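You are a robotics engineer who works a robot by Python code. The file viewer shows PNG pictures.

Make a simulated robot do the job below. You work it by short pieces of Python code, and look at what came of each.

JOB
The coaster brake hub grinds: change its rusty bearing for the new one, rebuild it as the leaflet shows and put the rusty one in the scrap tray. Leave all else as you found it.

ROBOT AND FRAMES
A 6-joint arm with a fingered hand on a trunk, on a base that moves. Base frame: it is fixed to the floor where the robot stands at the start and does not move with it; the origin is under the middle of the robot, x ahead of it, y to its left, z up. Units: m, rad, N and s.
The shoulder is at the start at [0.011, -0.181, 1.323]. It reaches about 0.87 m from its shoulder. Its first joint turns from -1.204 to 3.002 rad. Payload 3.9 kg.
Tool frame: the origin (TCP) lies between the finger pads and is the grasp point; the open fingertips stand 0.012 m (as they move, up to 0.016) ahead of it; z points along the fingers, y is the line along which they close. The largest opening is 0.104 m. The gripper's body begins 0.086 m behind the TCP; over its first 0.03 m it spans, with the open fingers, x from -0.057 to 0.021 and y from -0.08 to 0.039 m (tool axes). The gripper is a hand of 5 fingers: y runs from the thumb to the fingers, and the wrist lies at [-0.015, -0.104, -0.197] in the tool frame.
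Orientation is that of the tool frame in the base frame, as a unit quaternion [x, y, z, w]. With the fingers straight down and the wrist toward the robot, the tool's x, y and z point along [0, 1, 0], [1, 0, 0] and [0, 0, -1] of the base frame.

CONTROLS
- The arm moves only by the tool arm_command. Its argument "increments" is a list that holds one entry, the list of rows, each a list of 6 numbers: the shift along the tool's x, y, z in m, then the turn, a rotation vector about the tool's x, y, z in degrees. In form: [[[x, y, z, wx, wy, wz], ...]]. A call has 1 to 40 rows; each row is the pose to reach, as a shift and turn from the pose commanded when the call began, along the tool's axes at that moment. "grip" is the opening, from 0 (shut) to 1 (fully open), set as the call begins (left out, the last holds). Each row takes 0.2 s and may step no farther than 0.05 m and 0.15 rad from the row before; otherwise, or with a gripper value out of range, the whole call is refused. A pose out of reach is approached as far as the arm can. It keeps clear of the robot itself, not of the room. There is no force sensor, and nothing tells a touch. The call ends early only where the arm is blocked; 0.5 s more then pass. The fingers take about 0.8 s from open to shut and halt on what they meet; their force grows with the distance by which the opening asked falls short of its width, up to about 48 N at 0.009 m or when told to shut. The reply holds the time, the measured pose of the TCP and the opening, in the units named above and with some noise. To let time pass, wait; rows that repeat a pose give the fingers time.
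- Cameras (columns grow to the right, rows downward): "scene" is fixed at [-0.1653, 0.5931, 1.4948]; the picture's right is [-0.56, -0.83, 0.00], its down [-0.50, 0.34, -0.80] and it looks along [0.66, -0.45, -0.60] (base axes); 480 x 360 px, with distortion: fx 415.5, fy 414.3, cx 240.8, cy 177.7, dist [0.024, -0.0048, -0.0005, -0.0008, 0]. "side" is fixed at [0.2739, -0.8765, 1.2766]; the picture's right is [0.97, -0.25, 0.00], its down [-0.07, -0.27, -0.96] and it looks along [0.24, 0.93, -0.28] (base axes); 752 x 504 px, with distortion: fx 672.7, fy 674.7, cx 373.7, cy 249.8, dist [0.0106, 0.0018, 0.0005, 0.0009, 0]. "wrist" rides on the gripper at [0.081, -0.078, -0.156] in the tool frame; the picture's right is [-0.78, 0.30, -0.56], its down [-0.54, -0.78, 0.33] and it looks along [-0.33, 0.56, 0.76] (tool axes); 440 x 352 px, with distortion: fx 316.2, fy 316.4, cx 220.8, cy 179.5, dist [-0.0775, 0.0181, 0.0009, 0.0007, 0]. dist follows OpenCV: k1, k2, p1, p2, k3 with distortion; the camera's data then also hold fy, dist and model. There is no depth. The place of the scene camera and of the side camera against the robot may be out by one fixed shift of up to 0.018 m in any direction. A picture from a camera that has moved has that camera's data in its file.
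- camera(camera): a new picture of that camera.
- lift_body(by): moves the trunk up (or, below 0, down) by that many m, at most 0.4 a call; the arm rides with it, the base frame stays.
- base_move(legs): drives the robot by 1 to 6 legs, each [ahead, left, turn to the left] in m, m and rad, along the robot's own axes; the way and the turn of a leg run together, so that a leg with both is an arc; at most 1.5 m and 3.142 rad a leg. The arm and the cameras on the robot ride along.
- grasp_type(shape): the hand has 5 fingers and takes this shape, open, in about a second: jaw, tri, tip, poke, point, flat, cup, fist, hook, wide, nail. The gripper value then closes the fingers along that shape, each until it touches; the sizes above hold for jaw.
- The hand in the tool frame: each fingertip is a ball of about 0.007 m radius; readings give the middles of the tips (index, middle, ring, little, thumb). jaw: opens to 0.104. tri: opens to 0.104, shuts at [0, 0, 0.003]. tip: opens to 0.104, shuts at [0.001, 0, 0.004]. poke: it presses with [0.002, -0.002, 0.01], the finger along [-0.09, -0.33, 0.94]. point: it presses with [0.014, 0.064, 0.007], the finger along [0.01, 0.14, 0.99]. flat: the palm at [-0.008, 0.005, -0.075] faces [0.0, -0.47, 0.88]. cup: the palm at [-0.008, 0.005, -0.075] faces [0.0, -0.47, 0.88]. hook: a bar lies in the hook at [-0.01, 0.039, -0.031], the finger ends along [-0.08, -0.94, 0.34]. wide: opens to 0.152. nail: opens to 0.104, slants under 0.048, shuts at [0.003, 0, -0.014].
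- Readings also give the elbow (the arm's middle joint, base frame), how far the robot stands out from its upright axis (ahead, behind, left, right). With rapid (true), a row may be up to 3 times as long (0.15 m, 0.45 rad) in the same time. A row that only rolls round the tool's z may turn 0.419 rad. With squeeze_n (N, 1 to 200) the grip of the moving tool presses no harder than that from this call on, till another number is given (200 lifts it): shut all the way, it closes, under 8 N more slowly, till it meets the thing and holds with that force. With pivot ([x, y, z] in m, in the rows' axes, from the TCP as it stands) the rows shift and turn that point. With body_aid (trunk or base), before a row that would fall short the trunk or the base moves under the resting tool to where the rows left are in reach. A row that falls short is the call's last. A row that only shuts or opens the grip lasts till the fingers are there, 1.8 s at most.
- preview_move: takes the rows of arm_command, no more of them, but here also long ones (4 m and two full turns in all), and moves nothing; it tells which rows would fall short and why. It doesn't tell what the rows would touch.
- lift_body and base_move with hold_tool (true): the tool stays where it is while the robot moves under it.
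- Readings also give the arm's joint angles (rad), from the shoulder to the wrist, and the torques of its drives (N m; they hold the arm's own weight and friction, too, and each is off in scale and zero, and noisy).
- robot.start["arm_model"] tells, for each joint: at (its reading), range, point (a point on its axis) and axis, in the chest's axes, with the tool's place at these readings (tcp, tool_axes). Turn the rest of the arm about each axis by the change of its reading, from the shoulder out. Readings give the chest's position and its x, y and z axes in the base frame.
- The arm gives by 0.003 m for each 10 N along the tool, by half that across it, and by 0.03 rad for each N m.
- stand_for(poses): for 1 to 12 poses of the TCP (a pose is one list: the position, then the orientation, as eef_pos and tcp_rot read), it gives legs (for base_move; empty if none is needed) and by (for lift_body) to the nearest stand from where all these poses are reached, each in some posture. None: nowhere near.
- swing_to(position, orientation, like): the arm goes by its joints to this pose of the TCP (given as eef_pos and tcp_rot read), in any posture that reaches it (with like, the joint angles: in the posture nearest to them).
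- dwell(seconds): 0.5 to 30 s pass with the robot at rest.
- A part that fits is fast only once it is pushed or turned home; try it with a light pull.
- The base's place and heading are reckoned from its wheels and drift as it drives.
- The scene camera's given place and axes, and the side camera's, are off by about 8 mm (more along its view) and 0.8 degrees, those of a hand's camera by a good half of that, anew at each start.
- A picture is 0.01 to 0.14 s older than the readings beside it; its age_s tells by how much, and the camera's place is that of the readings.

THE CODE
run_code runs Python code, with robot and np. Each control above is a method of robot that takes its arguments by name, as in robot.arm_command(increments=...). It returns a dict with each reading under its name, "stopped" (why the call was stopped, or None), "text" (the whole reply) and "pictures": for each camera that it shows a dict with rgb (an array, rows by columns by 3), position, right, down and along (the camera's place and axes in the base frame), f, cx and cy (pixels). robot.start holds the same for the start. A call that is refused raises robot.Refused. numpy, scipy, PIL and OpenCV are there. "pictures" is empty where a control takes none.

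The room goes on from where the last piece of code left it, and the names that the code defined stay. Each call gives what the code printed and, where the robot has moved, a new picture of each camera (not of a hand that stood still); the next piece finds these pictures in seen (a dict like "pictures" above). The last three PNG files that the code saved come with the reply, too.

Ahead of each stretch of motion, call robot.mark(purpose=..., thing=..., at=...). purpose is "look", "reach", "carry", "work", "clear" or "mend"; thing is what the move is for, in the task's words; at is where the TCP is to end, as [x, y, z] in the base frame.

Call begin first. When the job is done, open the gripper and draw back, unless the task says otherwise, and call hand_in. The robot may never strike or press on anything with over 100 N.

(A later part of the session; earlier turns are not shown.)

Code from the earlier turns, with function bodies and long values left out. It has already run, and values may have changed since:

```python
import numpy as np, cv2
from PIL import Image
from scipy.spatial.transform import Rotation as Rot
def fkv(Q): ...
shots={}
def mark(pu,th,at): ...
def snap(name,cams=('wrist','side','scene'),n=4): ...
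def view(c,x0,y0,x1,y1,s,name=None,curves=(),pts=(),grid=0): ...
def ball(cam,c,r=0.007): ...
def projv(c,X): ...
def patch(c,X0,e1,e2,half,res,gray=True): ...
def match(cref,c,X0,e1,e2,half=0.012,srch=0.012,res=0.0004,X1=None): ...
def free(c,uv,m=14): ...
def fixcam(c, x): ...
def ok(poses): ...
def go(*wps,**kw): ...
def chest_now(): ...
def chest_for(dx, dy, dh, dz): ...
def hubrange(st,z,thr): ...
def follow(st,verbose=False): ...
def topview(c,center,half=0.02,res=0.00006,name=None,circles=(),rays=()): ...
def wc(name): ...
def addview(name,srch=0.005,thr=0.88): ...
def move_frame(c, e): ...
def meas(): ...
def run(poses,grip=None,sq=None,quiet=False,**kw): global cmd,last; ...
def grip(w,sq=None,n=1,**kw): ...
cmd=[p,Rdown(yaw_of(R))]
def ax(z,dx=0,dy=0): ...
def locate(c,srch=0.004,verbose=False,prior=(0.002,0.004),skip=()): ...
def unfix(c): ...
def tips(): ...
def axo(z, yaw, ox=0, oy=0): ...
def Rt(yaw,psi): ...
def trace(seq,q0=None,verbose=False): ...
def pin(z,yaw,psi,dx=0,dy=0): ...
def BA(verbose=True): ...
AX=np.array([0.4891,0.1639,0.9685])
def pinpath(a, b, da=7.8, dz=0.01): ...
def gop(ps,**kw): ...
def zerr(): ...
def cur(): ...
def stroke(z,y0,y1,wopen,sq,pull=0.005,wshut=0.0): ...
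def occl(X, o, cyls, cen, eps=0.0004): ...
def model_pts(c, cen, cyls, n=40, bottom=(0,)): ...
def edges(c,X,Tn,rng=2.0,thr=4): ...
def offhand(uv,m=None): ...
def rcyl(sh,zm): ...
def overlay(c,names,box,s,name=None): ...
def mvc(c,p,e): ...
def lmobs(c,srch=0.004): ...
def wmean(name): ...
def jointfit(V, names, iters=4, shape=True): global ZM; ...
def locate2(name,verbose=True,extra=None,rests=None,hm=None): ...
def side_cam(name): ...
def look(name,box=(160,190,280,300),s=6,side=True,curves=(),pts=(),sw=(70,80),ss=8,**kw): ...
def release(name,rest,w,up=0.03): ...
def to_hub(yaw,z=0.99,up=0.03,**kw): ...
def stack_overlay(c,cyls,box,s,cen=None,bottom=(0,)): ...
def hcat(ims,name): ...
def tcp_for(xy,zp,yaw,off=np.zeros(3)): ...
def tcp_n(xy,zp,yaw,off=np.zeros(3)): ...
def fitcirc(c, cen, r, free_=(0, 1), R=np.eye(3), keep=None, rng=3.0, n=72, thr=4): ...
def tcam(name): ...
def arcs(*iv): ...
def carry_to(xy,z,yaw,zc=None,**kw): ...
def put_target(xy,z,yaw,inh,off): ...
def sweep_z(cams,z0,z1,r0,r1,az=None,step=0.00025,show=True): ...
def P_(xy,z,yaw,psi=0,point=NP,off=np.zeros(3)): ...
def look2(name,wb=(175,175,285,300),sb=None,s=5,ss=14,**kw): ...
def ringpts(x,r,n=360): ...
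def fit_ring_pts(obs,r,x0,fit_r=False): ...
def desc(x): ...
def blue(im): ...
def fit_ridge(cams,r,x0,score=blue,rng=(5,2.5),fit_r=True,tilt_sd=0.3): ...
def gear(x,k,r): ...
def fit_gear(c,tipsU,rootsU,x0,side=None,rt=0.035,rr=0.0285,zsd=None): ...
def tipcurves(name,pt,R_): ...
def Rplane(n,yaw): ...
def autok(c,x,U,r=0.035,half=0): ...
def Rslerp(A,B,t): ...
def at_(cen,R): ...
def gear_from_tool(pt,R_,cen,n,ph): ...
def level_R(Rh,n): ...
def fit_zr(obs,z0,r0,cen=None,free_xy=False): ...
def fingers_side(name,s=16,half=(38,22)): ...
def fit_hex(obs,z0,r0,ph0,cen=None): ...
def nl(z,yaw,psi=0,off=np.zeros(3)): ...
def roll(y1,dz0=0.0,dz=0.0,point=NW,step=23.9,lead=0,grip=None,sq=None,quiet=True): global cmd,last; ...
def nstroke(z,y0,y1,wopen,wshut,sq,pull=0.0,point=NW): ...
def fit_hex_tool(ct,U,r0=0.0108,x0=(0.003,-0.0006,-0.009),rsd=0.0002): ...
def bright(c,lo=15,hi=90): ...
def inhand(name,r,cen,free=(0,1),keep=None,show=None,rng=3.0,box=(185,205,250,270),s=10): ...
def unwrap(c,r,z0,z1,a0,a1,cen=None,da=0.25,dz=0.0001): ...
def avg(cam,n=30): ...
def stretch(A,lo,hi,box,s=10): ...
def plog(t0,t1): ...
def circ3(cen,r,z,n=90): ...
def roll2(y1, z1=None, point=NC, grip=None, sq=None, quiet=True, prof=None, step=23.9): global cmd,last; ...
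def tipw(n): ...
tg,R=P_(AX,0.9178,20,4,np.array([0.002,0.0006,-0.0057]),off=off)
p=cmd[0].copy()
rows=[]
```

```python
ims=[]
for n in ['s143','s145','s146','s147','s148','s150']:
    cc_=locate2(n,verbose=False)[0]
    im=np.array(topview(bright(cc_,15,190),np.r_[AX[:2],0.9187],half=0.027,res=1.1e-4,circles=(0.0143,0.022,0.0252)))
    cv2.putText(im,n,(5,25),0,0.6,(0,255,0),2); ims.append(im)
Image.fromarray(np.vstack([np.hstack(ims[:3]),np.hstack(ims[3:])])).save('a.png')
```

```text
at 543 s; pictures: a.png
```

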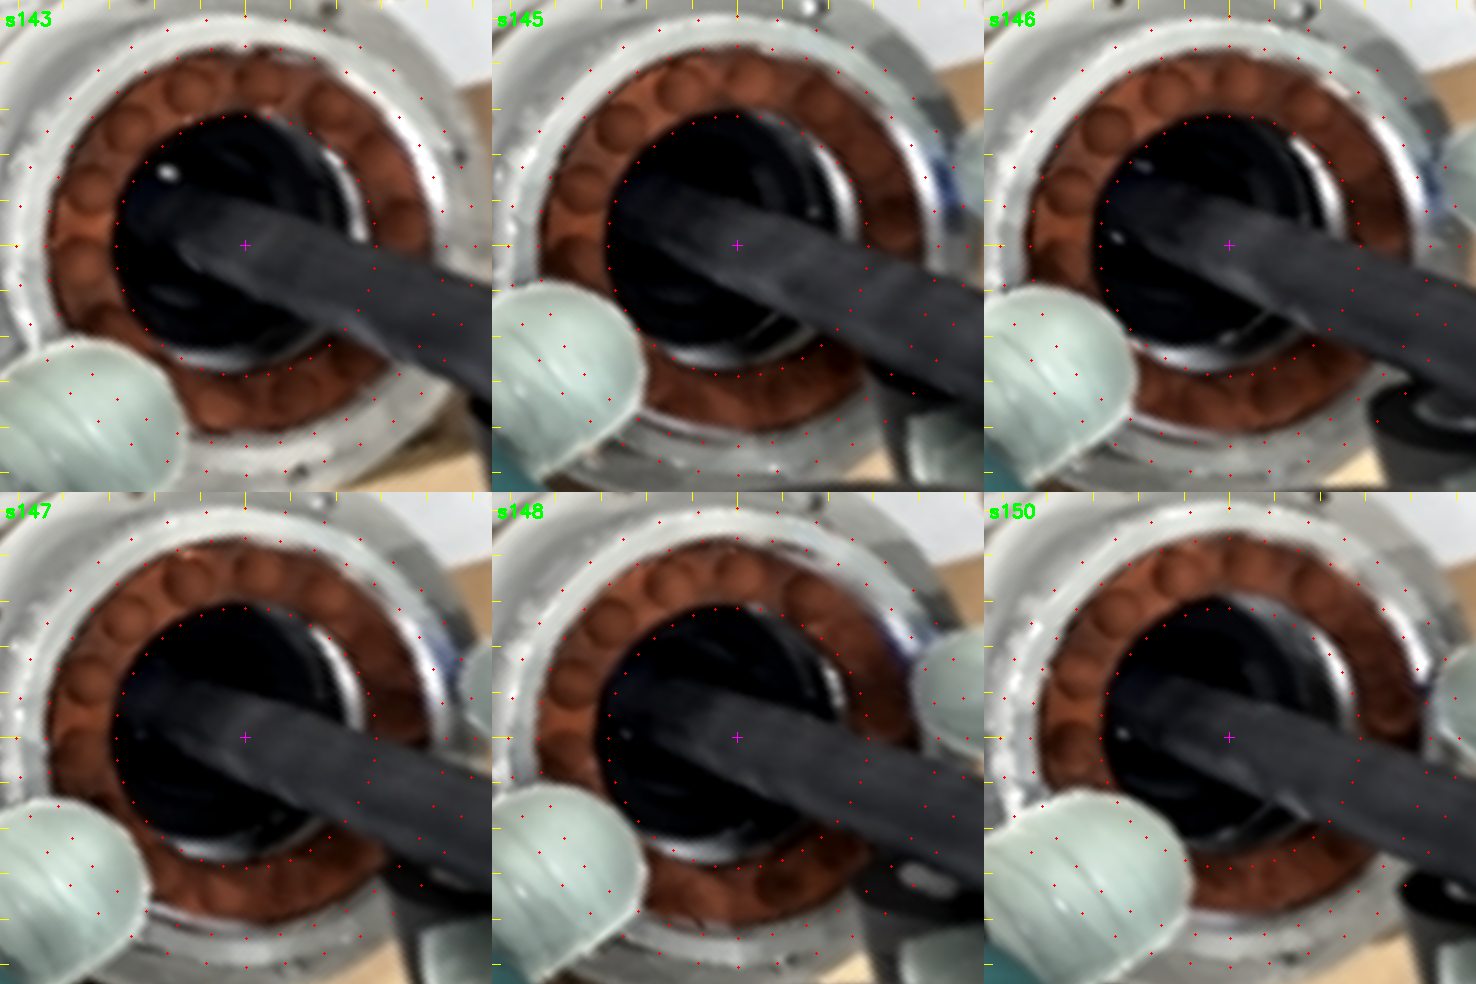

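```python
mark('mend','rusty bearing',tg)
off=np.array([0.0,0.0002,0])
tg,R=P_(AX,0.9172,20,4,np.array([0.002,0.0004,-0.0057]),off=off)
go((tg+[0,0,0.0055],R,0.006),grip=0.0390,sq=200)
c,pt,R_=look2('s151',wb=(155,165,285,320),sb=(315,245,390,297),ss=12); tips(); tipw('s151')
print('axle in tool',(R_.T@(ax(0.9187)-pt)*1e3).round(1))
```

```text
t543.4 [0.4883 0.1617 0.9147] yaw 20.2 err [-1.  -0.4 -2.1] [0.26 0.14 0.23] w37.9 I [  2.7  25.7 -13.1] T [  1.  -27.2 -14.5] 
s151 true [0.4888 0.1624 0.9164] yaw 20.26 -cmd [-0.4  0.4 -0.4] sd [0.2  0.17 0.3 ] 13 1
tips [[2.7, 25.7, -13.1], [-8.2, -3.8, -47.2], [1.0, -27.2, -14.5]] tau [16.44, 0.27, -0.01, 6.01, -0.7, 0.99, 0.02]
s151 [(25.0, 0.9297), (28.0, 0.931)]
axle in tool [ 1.4  0.8 -2.2]
at 543 s; pictures: scene, wrist, side, s151.png
```

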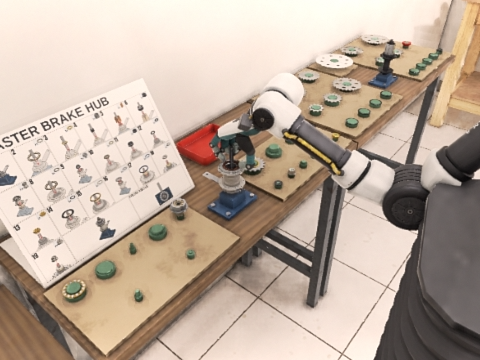

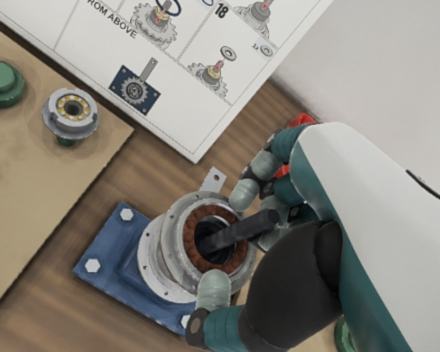

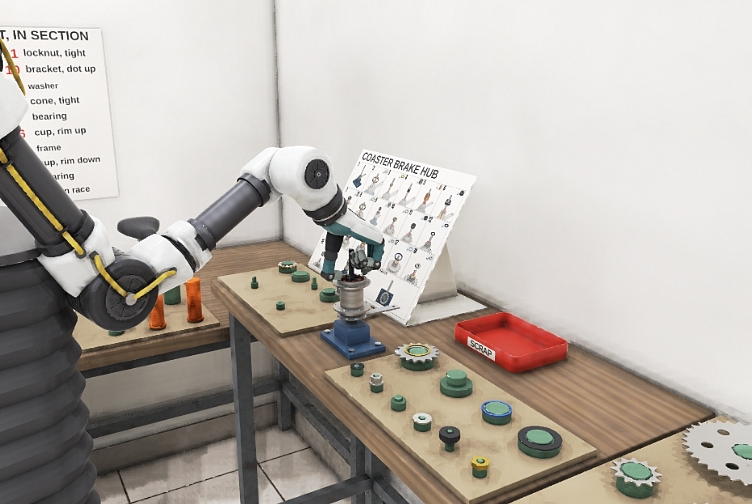

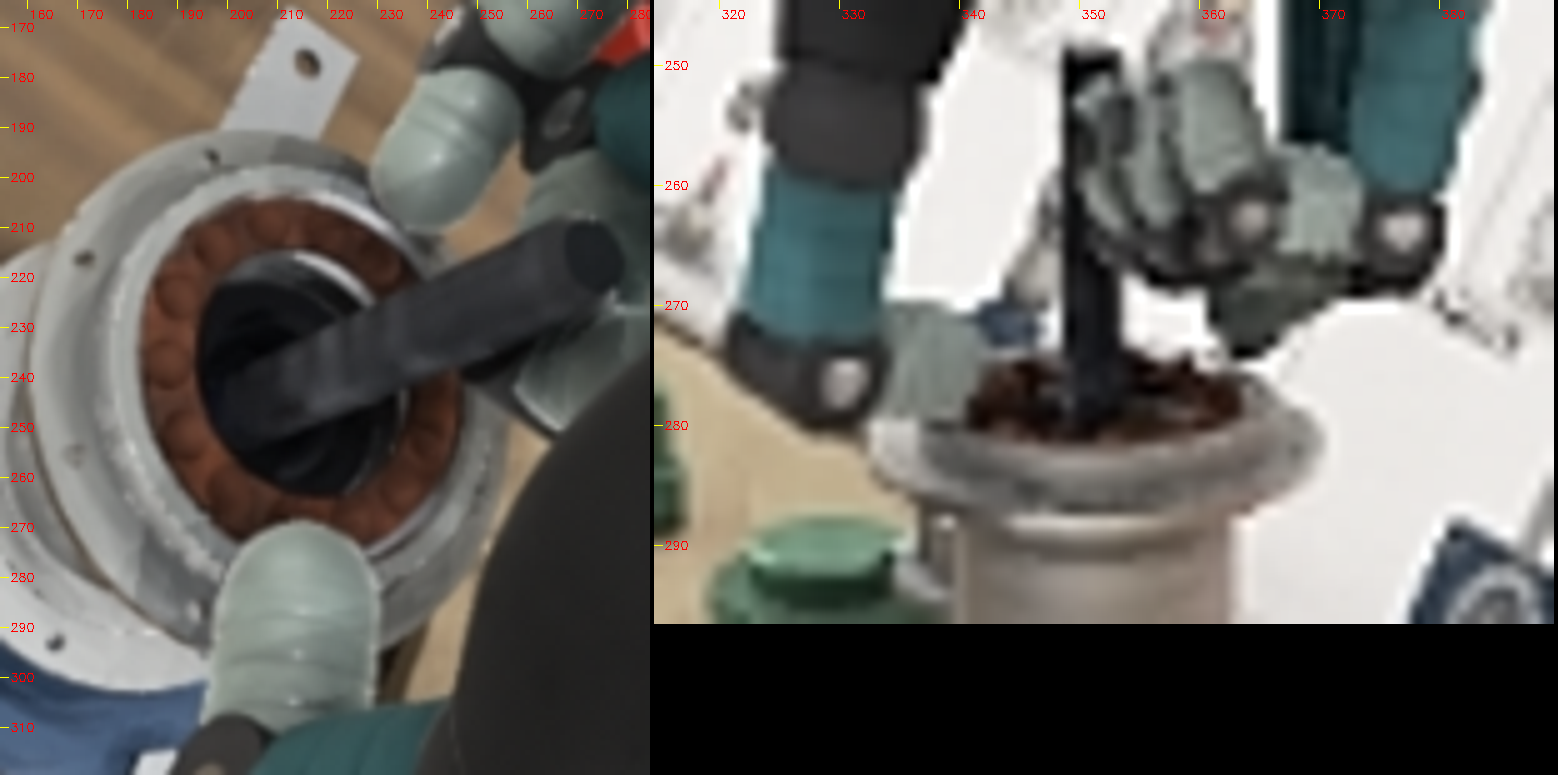

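```python
tg2=tg+R[:,1]*0.0011
go((tg2+[0,0,0.002],R,0.006),(tg2-[0,0,0.0002],R,0.006)); grip(0.0348,200)
c,pt,R_=look2('s152',wb=(155,165,285,320),sb=(315,245,390,297),ss=12); tips(); tipw('s152')
print('axle in tool',(R_.T@(ax(0.9187)-pt)*1e3).round(1))
def tv(ns):
    ims=[]
    for n in ns:
        cc_=locate2(n,verbose=False)[0]
        im=np.array(topview(bright(cc_,15,190),np.r_[AX[:2],0.9187],half=0.027,res=1.1e-4,circles=(0.0143,0.022,0.0252)))
        cv2.putText(im,n,(5,25),0,0.6,(0,255,0),2); ims.append(im)
    Image.fromarray(np.hstack(ims)).save('a.png')
tv(['s151','s152'])
```

```text
t544.1 [0.4894 0.1621 0.9132] yaw 20.2 err [-0.9 -0.3  2.1] [ 0.32 -0.19  0.22] w39.1 I [  1.9  26.2 -14. ] T [  1.  -27.8 -14.5] 
t545.1 [0.4896 0.1624 0.9129] yaw 20.2 err [-0.7 -0.   1.7] [ 0.28 -0.13  0.22] w35.7 I [  2.2  24.2 -13.4] T [  2.3 -24.5 -15.9] 
s152 true [0.4905 0.1632 0.9122] yaw 20.26 -cmd [0.2 0.7 1.1] sd [0.2  0.2  0.28] 13 1
tips [[2.2, 24.2, -13.4], [-8.7, -3.8, -47.8], [2.3, -24.5, -15.9]] tau [14.76, -0.23, -0.14, 4.7, -0.53, 0.31, -0.02]
s152 [(25.2, 0.9258), (23.5, 0.9282)]
axle in tool [ 1.6 -1.1 -6.4]
at 545 s; pictures: scene, wrist, side, s152.png, a.png
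```

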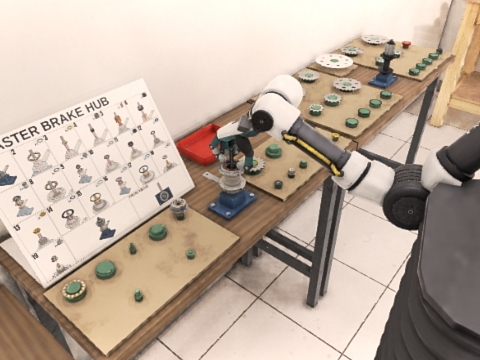

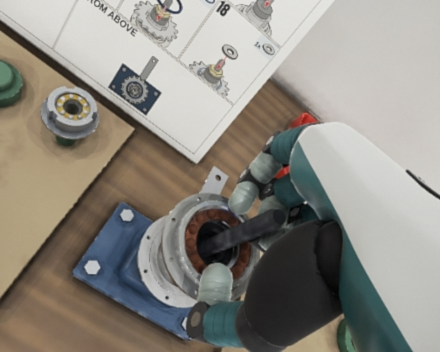

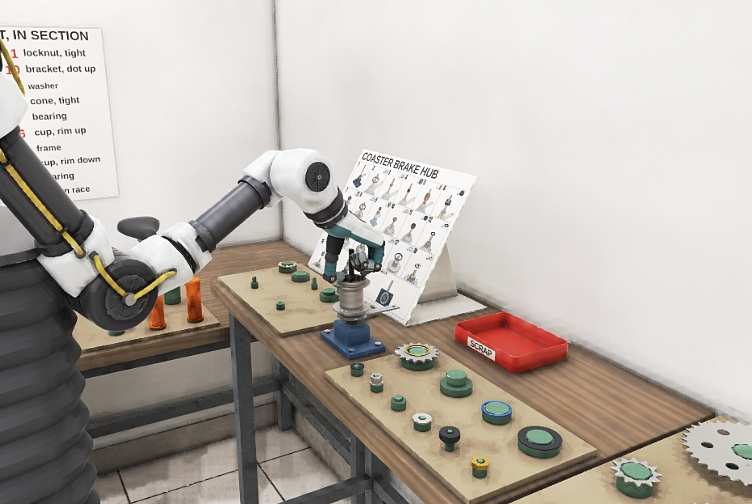

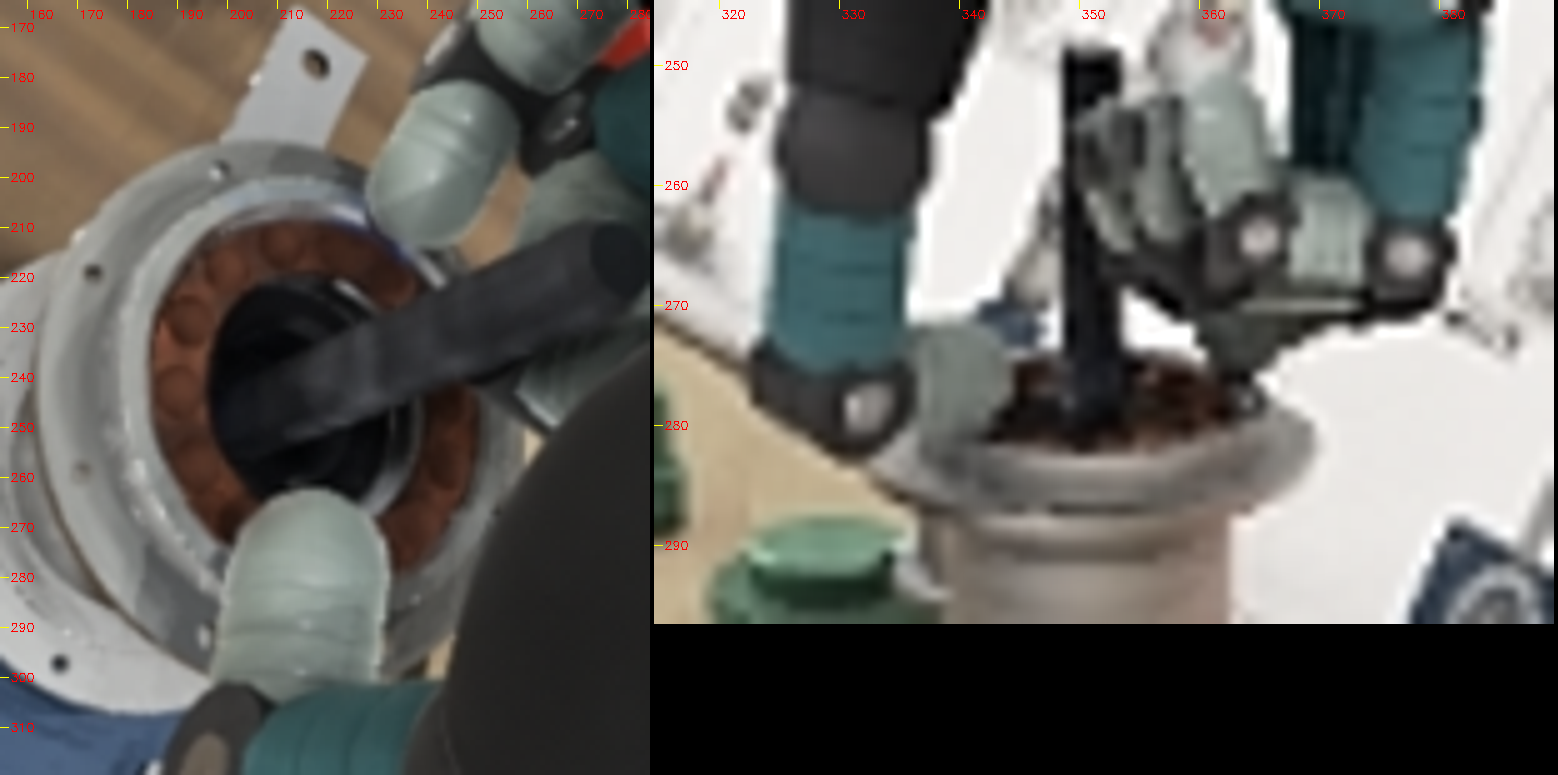

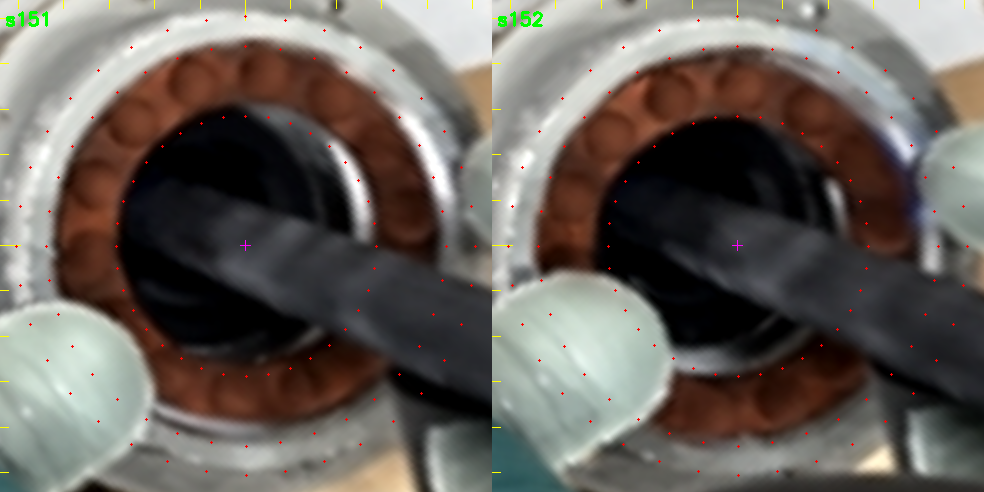

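```python
Rx=lambda a:Rot.from_euler('x',a,degrees=True).as_matrix()
RB=Rt(20,4)@Rx(-2.3); pb=np.array([0.002,0.0006,-0.0057]); off=np.array([0.0001,0.0005,0])
tg=ax(0.9170)-RB@pb-off
go((tg+[0,0,0.006],RB,0.006),grip=0.0410,sq=200)
c,pt,R_=look2('s153',wb=(155,165,285,320),sb=(315,245,390,297),ss=12); tips(); tipw('s153')
print('axle in tool',(R_.T@(ax(pt[2]+0.0057)-pt)*1e3).round(1)); tv(['s152','s153'])
```

```text
t546.0 [0.4898 0.1619 0.9174] yaw 20.3 err [0.6 0.2 0.3] [-0.21  0.28  0.42] w42.0 I [  0.9  27.6 -14. ] T [  1.1 -30.  -15. ] 
s153 true [0.4885 0.1624 0.9166] yaw 20.24 -cmd [-0.7  0.6 -0.6] sd [0.21 0.2  0.32] 14 1
tips [[0.9, 27.6, -14.0], [-9.1, -3.8, -47.1], [1.1, -30.0, -15.0]] tau [16.75, -0.47, -0.09, 5.55, -0.68, 1.07, 0.03]
s153 [(26.1, 0.9316), (31.6, 0.9306)]
axle in tool [ 1.6  1.3 -5.6]
at 546 s; pictures: scene, wrist, side, s153.png, a.png
```

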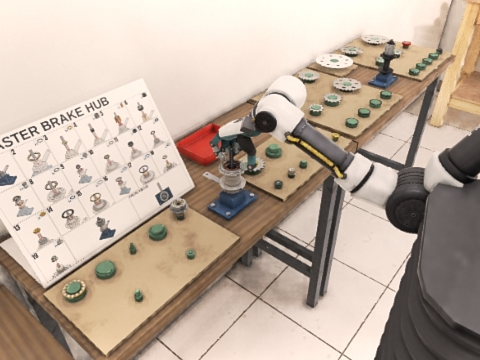

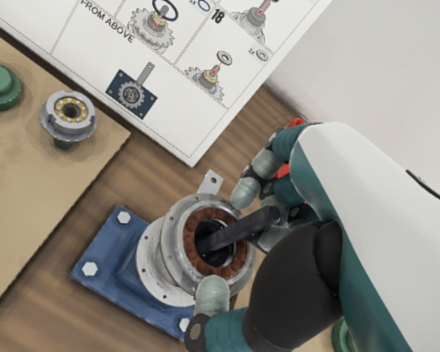

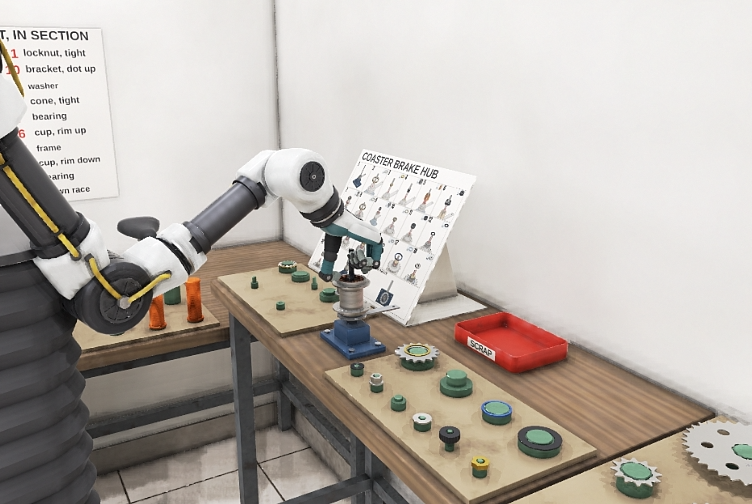

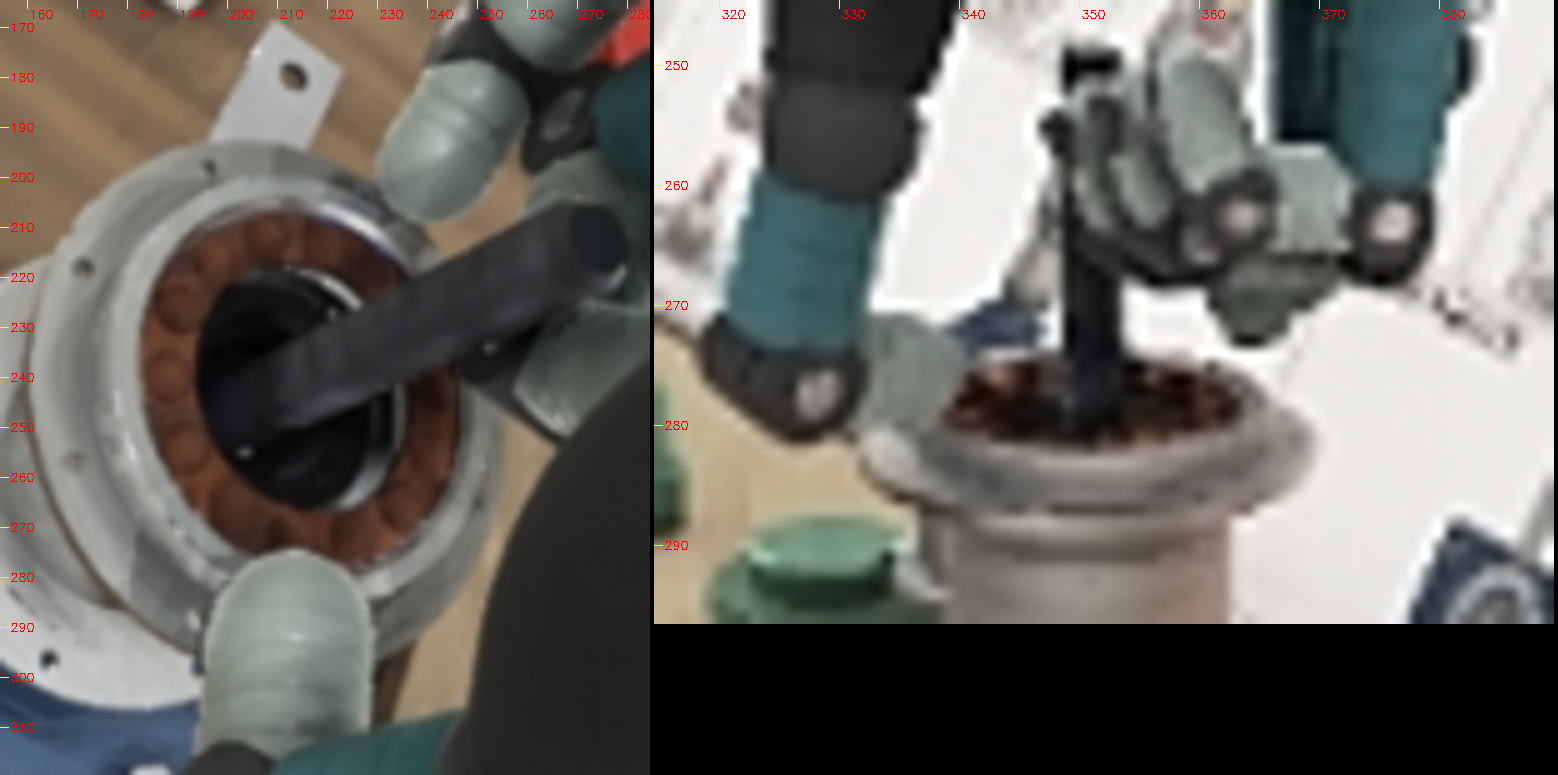

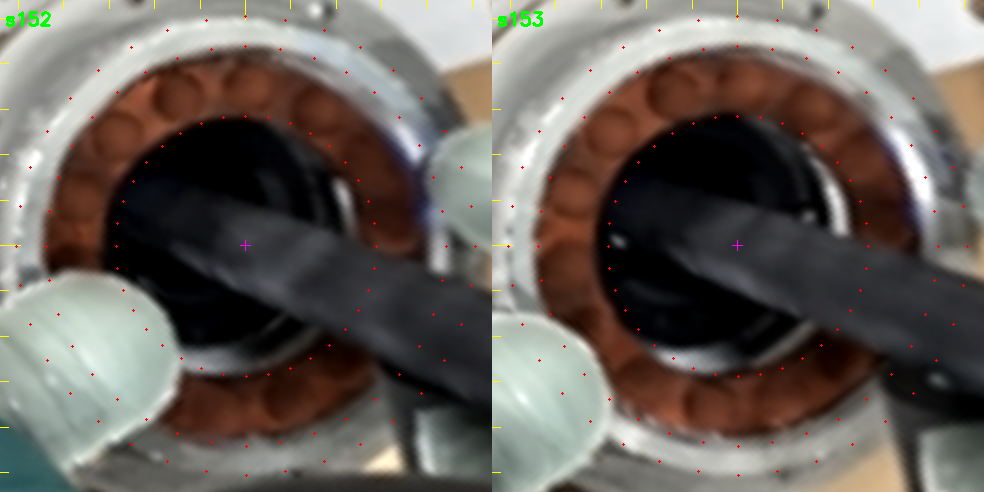

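```python
tg2=tg+RB[:,1]*0.0013
go((tg2+[0,0,0.005],RB,0.006),grip=0.0379,sq=200); go((tg2,RB,0.006)); tips()
c,pt,R_=look2('s154',wb=(155,165,285,320),sb=(315,245,390,297),ss=12); tipw('s154')
grip(0.0347,200)
c,pt,R_=look2('s155',wb=(155,165,285,320),sb=(315,245,390,297),ss=12); tips(); tipw('s155')
print('axle in tool',(R_.T@(ax(pt[2]+0.0057)-pt)*1e3).round(1)); tv(['s153','s154','s155'])
```

```text
t546.6 [0.4906 0.1621 0.9153] yaw 20.2 err [ 0.2 -0.1 -0.9] [0.26 0.07 0.34] w36.1 I [  1.6  23.2 -14.3] T [  1.8 -25.  -15.1] 
t547.2 [0.4905 0.1618 0.9124] yaw 20.2 err [ 0.1 -0.5  1.2] [0.18 0.01 0.38] w38.0 I [  1.6  26.3 -14.4] T [  1.4 -25.4 -15.1] 
tips [[1.6, 26.3, -14.4], [-9.1, -4.4, -47.1], [1.4, -25.4, -15.1]] tau [15.08, -0.7, -0.06, 4.57, -0.58, 0.47, -0.01]
s154 true [0.4905 0.1625 0.9133] yaw 20.25 -cmd [0.  0.3 2.1] sd [0.21 0.18 0.29] 13 1
s154 [(26.5, 0.9288), (25.2, 0.9274)]
t548.0 [0.4906 0.1621 0.9121] yaw 20.2 err [ 0.2 -0.1  0.9] [0.2  0.01 0.39] w33.8 I [  2.3  24.8 -13.3] T [  2.8 -22.5 -16.2] 
s155 true [0.4906 0.1627 0.9129] yaw 20.26 -cmd [0.2 0.5 1.6] sd [0.21 0.18 0.28] 13 1
tips [[2.3, 24.8, -13.3], [-9.1, -4.4, -47.1], [2.8, -22.5, -16.2]] tau [14.78, -0.48, -0.1, 4.97, -0.57, 0.28, -0.01]
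s155 [(25.2, 0.9272), (22.1, 0.9283)]
axle in tool [ 2.1 -0.8 -5.6]
at 548 s; pictures: scene, wrist, side, s154.png, s155.png, a.png
```

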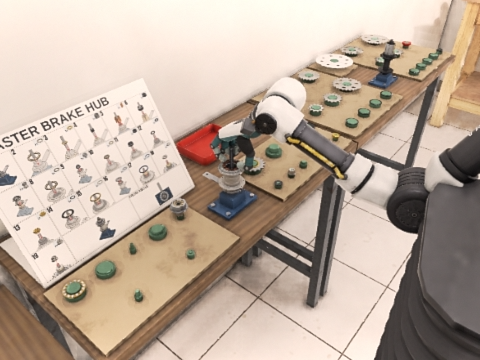

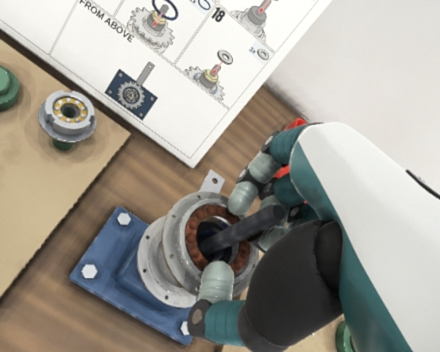

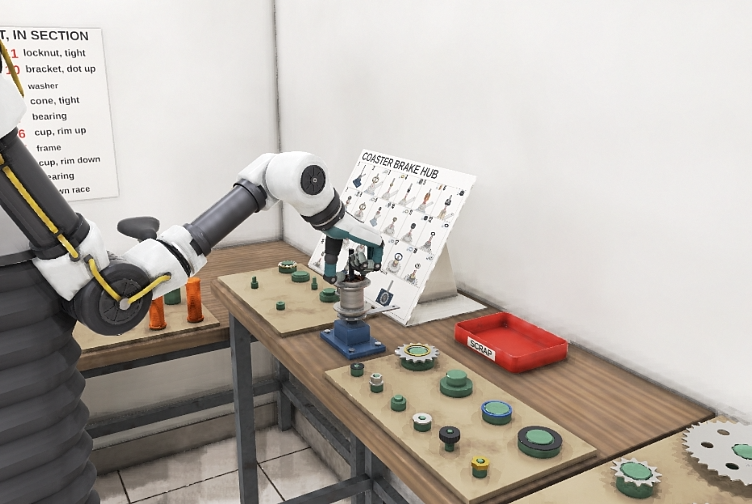

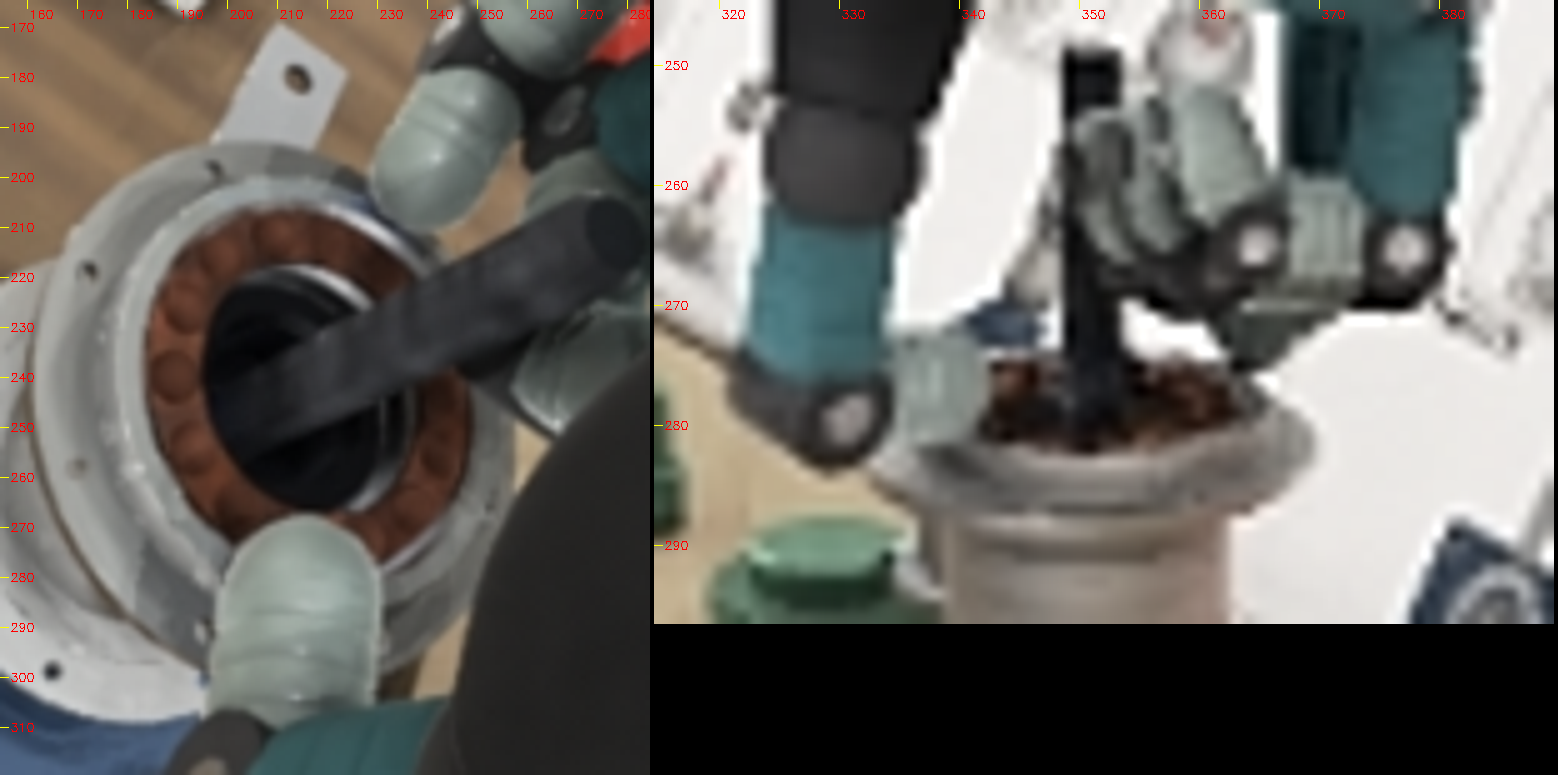

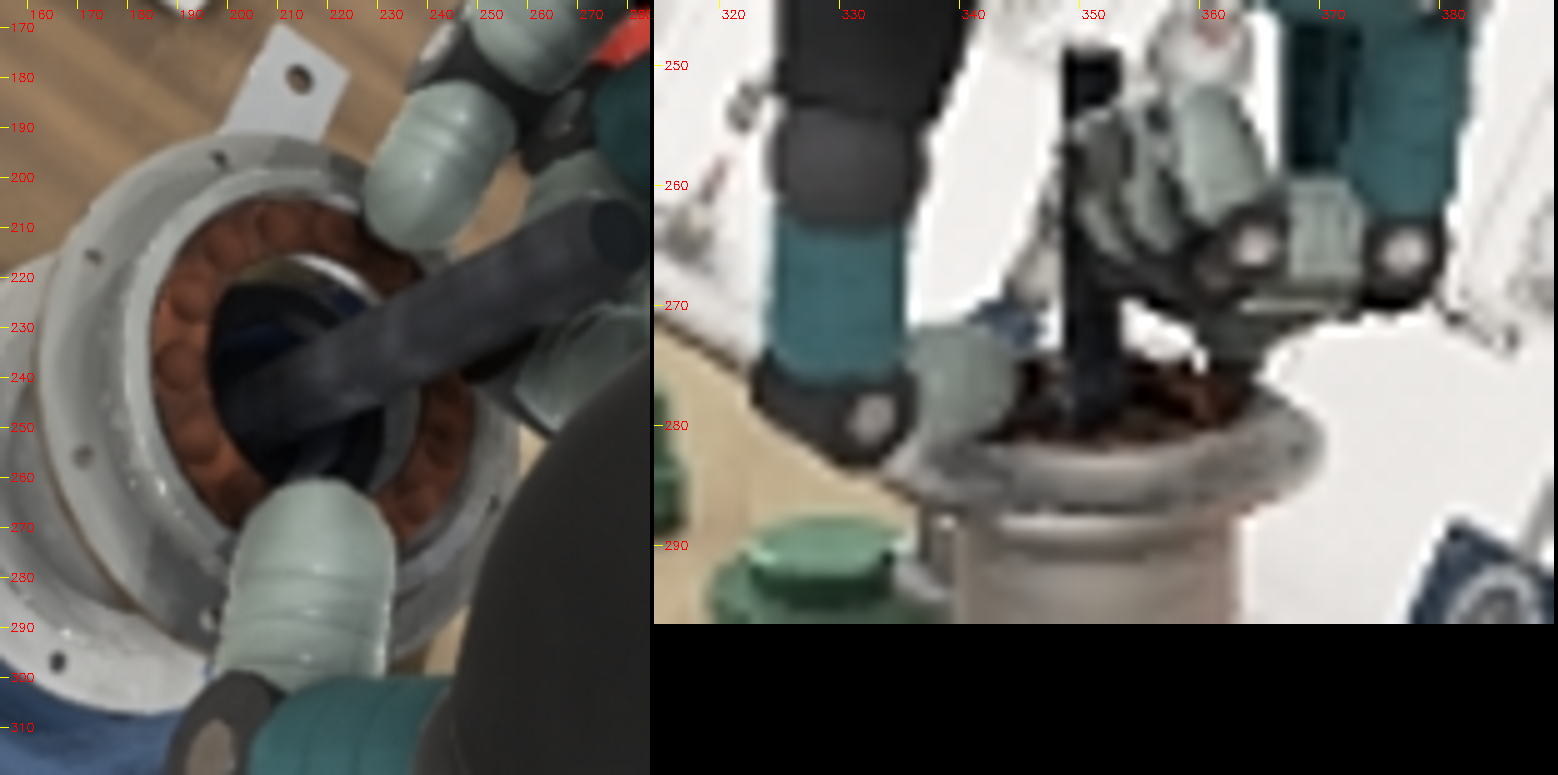

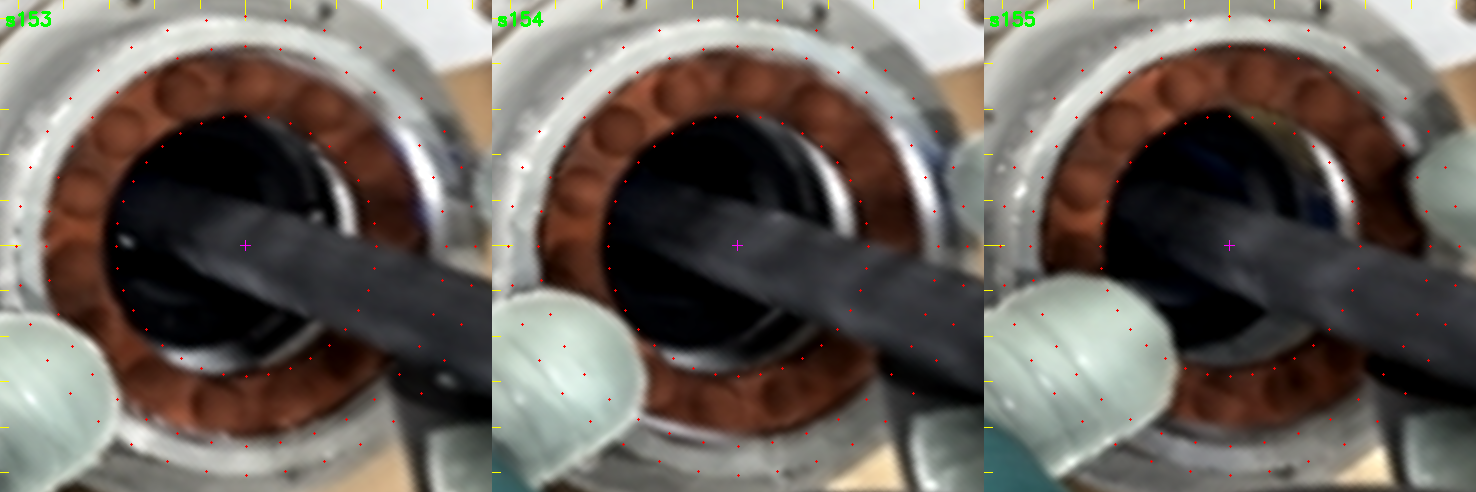

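```python
r=robot.camera(camera='side'); print(r.keys()); print(r['text'][:900])
for i in range(4):
    r=robot.camera(camera='side'); print(r.get('fingertips'), r.get('gripper_width'))
```

```text
dict_keys(['stopped', 'text', 'taken', 'pictures'])
taken
None None
None None
None None
None None
at 548 s; pictures: none, as the robot has not moved
```

```python
RB=Rt(20,7)@Rx(-1.2); pb=np.array([0.004,-0.0010,-0.0057]); off=np.array([0.0,0.0005,0])
tg=ax(0.9187)-RB@pb-off
go((tg+[0,0,0.0045],RB,0.006),grip=0.0402,sq=200); grip(None)
def fing(n,show=True):
    # finger rows in the wrist picture -> tool y of the two tip middles
    im=shots[n]['wrist']['rgb'].astype(float); g=im[...,1]-0.6*im[...,0]
    out=[]
    col=cv2.resize(g[250:285,209:220].mean(1)[:,None],(1,350),interpolation=cv2.INTER_CUBIC).ravel(); vt=250+(np.argmax(np.gradient(col))+.5)/10-.5
    return vt
c,pt,R_=look2('s156',wb=(155,165,285,320),sb=(315,245,390,297),ss=12); tips(); tipw('s156')
print('axle in tool',(R_.T@(ax(pt[2]+0.0057)-pt)*1e3).round(1)); tv(['s155','s156'])
```

```text
t548.9 [0.4912 0.161  0.9175] yaw 20.1 err [-0.   0.3  0.4] [-0.11  0.28  0.27] w41.1 I [  1.   26.9 -13.5] T [  0.8 -29.  -14.9] 
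t549.3 [0.4911 0.1595 0.9174] yaw 20.1 err [-0.2 -1.2  0.3] [-0.16  0.28  0.26] w40.7 I [  1.   26.9 -13.5] T [  0.4 -27.6 -14.4] 
s156 true [0.4912 0.1605 0.9177] yaw 20.16 -cmd [-0.  -0.2  0.6] sd [0.2  0.17 0.31] 14 1
tips [[1.0, 26.9, -13.5], [-9.1, -4.4, -47.1], [0.4, -27.6, -14.4]] tau [16.58, 0.57, -0.08, 5.66, -0.68, 0.98, 0.01]
s156 [(27.9, 0.9316), (27.5, 0.9316)]
axle in tool [ 4.6 -0.8 -5.2]
at 549 s; pictures: scene, wrist, side, s156.png, a.png
```

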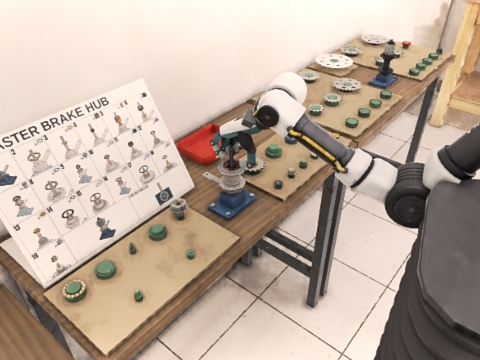

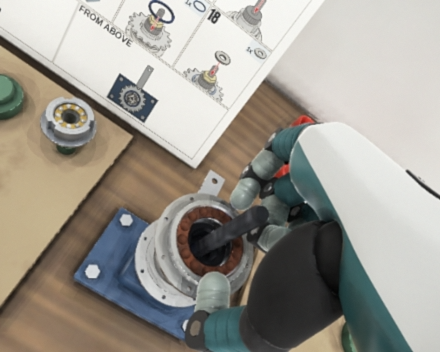

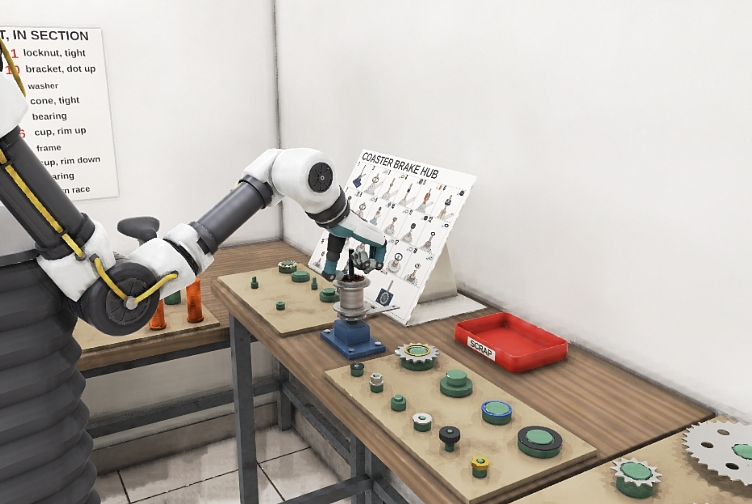

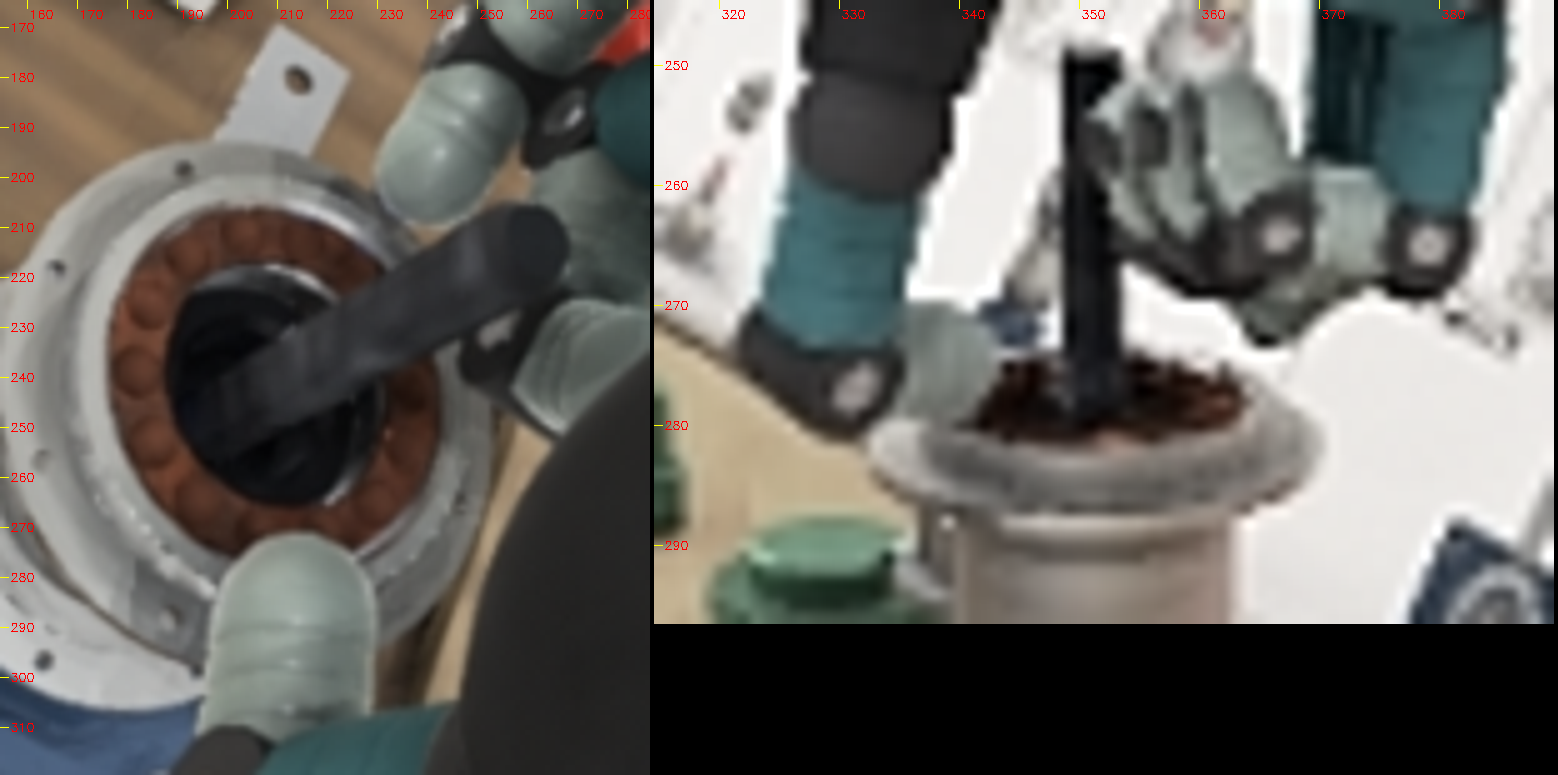

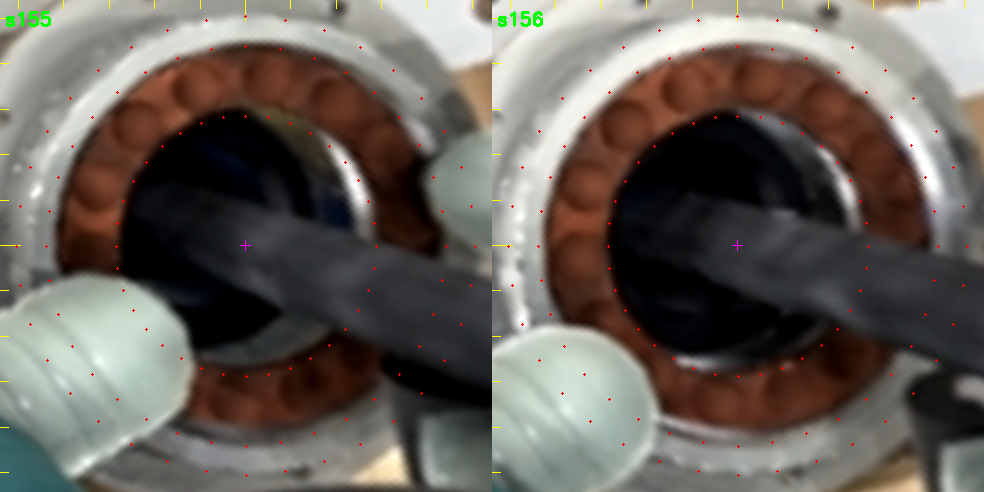

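```python
go((tg-[0,0,0.0034],RB,0.004))
c,pt,R_=look2('s157',wb=(155,165,285,320),sb=(315,245,390,297),ss=12); tips(); tipw('s157')
grip(0.0352,200)
c,pt,R_=look2('s158',wb=(155,165,285,320),sb=(315,245,390,297),ss=12); tips(); tipw('s158')
print('axle in tool',(R_.T@(ax(pt[2]+0.0057)-pt)*1e3).round(1)); tv(['s156','s157','s158'])
```

```text
t550.2 [0.4909 0.1601 0.9124] yaw 20.1 err [-0.3 -0.6  3.2] [-0.09  0.14  0.24] w40.7 I [  1.   26.9 -13.5] T [  1.1 -28.2 -14.9] 
s157 true [0.491  0.1608 0.9126] yaw 20.14 -cmd [-0.3  0.1  3.4] sd [0.19 0.16 0.26] 13 1
tips [[1.0, 26.9, -13.5], [-9.1, -4.4, -47.1], [1.1, -28.2, -14.9]] tau [13.29, 0.54, -0.07, 3.51, -0.43, 0.41, -0.02]
s157 [(27.7, 0.9266), (28.1, 0.9271)]
t551.2 [0.4936 0.1616 0.9134] yaw 20.1 err [2.3 0.9 4.2] [ 0.06 -0.08  0.23] w37.8 I [  2.6  25.9 -13.5] T [  2.3 -24.9 -16.1] 
s158 true [0.493  0.1613 0.9147] yaw 20.10 -cmd [1.8 0.6 5.6] sd [0.2  0.22 0.37] 14 1
tips [[2.6, 25.9, -13.5], [-8.5, -4.4, -48.1], [2.3, -24.9, -16.1]] tau [11.02, -0.12, -0.08, 3.7, -0.42, -0.25, -0.07]
s158 [(28.6, 0.929), (22.7, 0.9305)]
axle in tool [ 4.5 -2.7 -5.2]
at 552 s; pictures: scene, wrist, side, s157.png, s158.png, a.png
```

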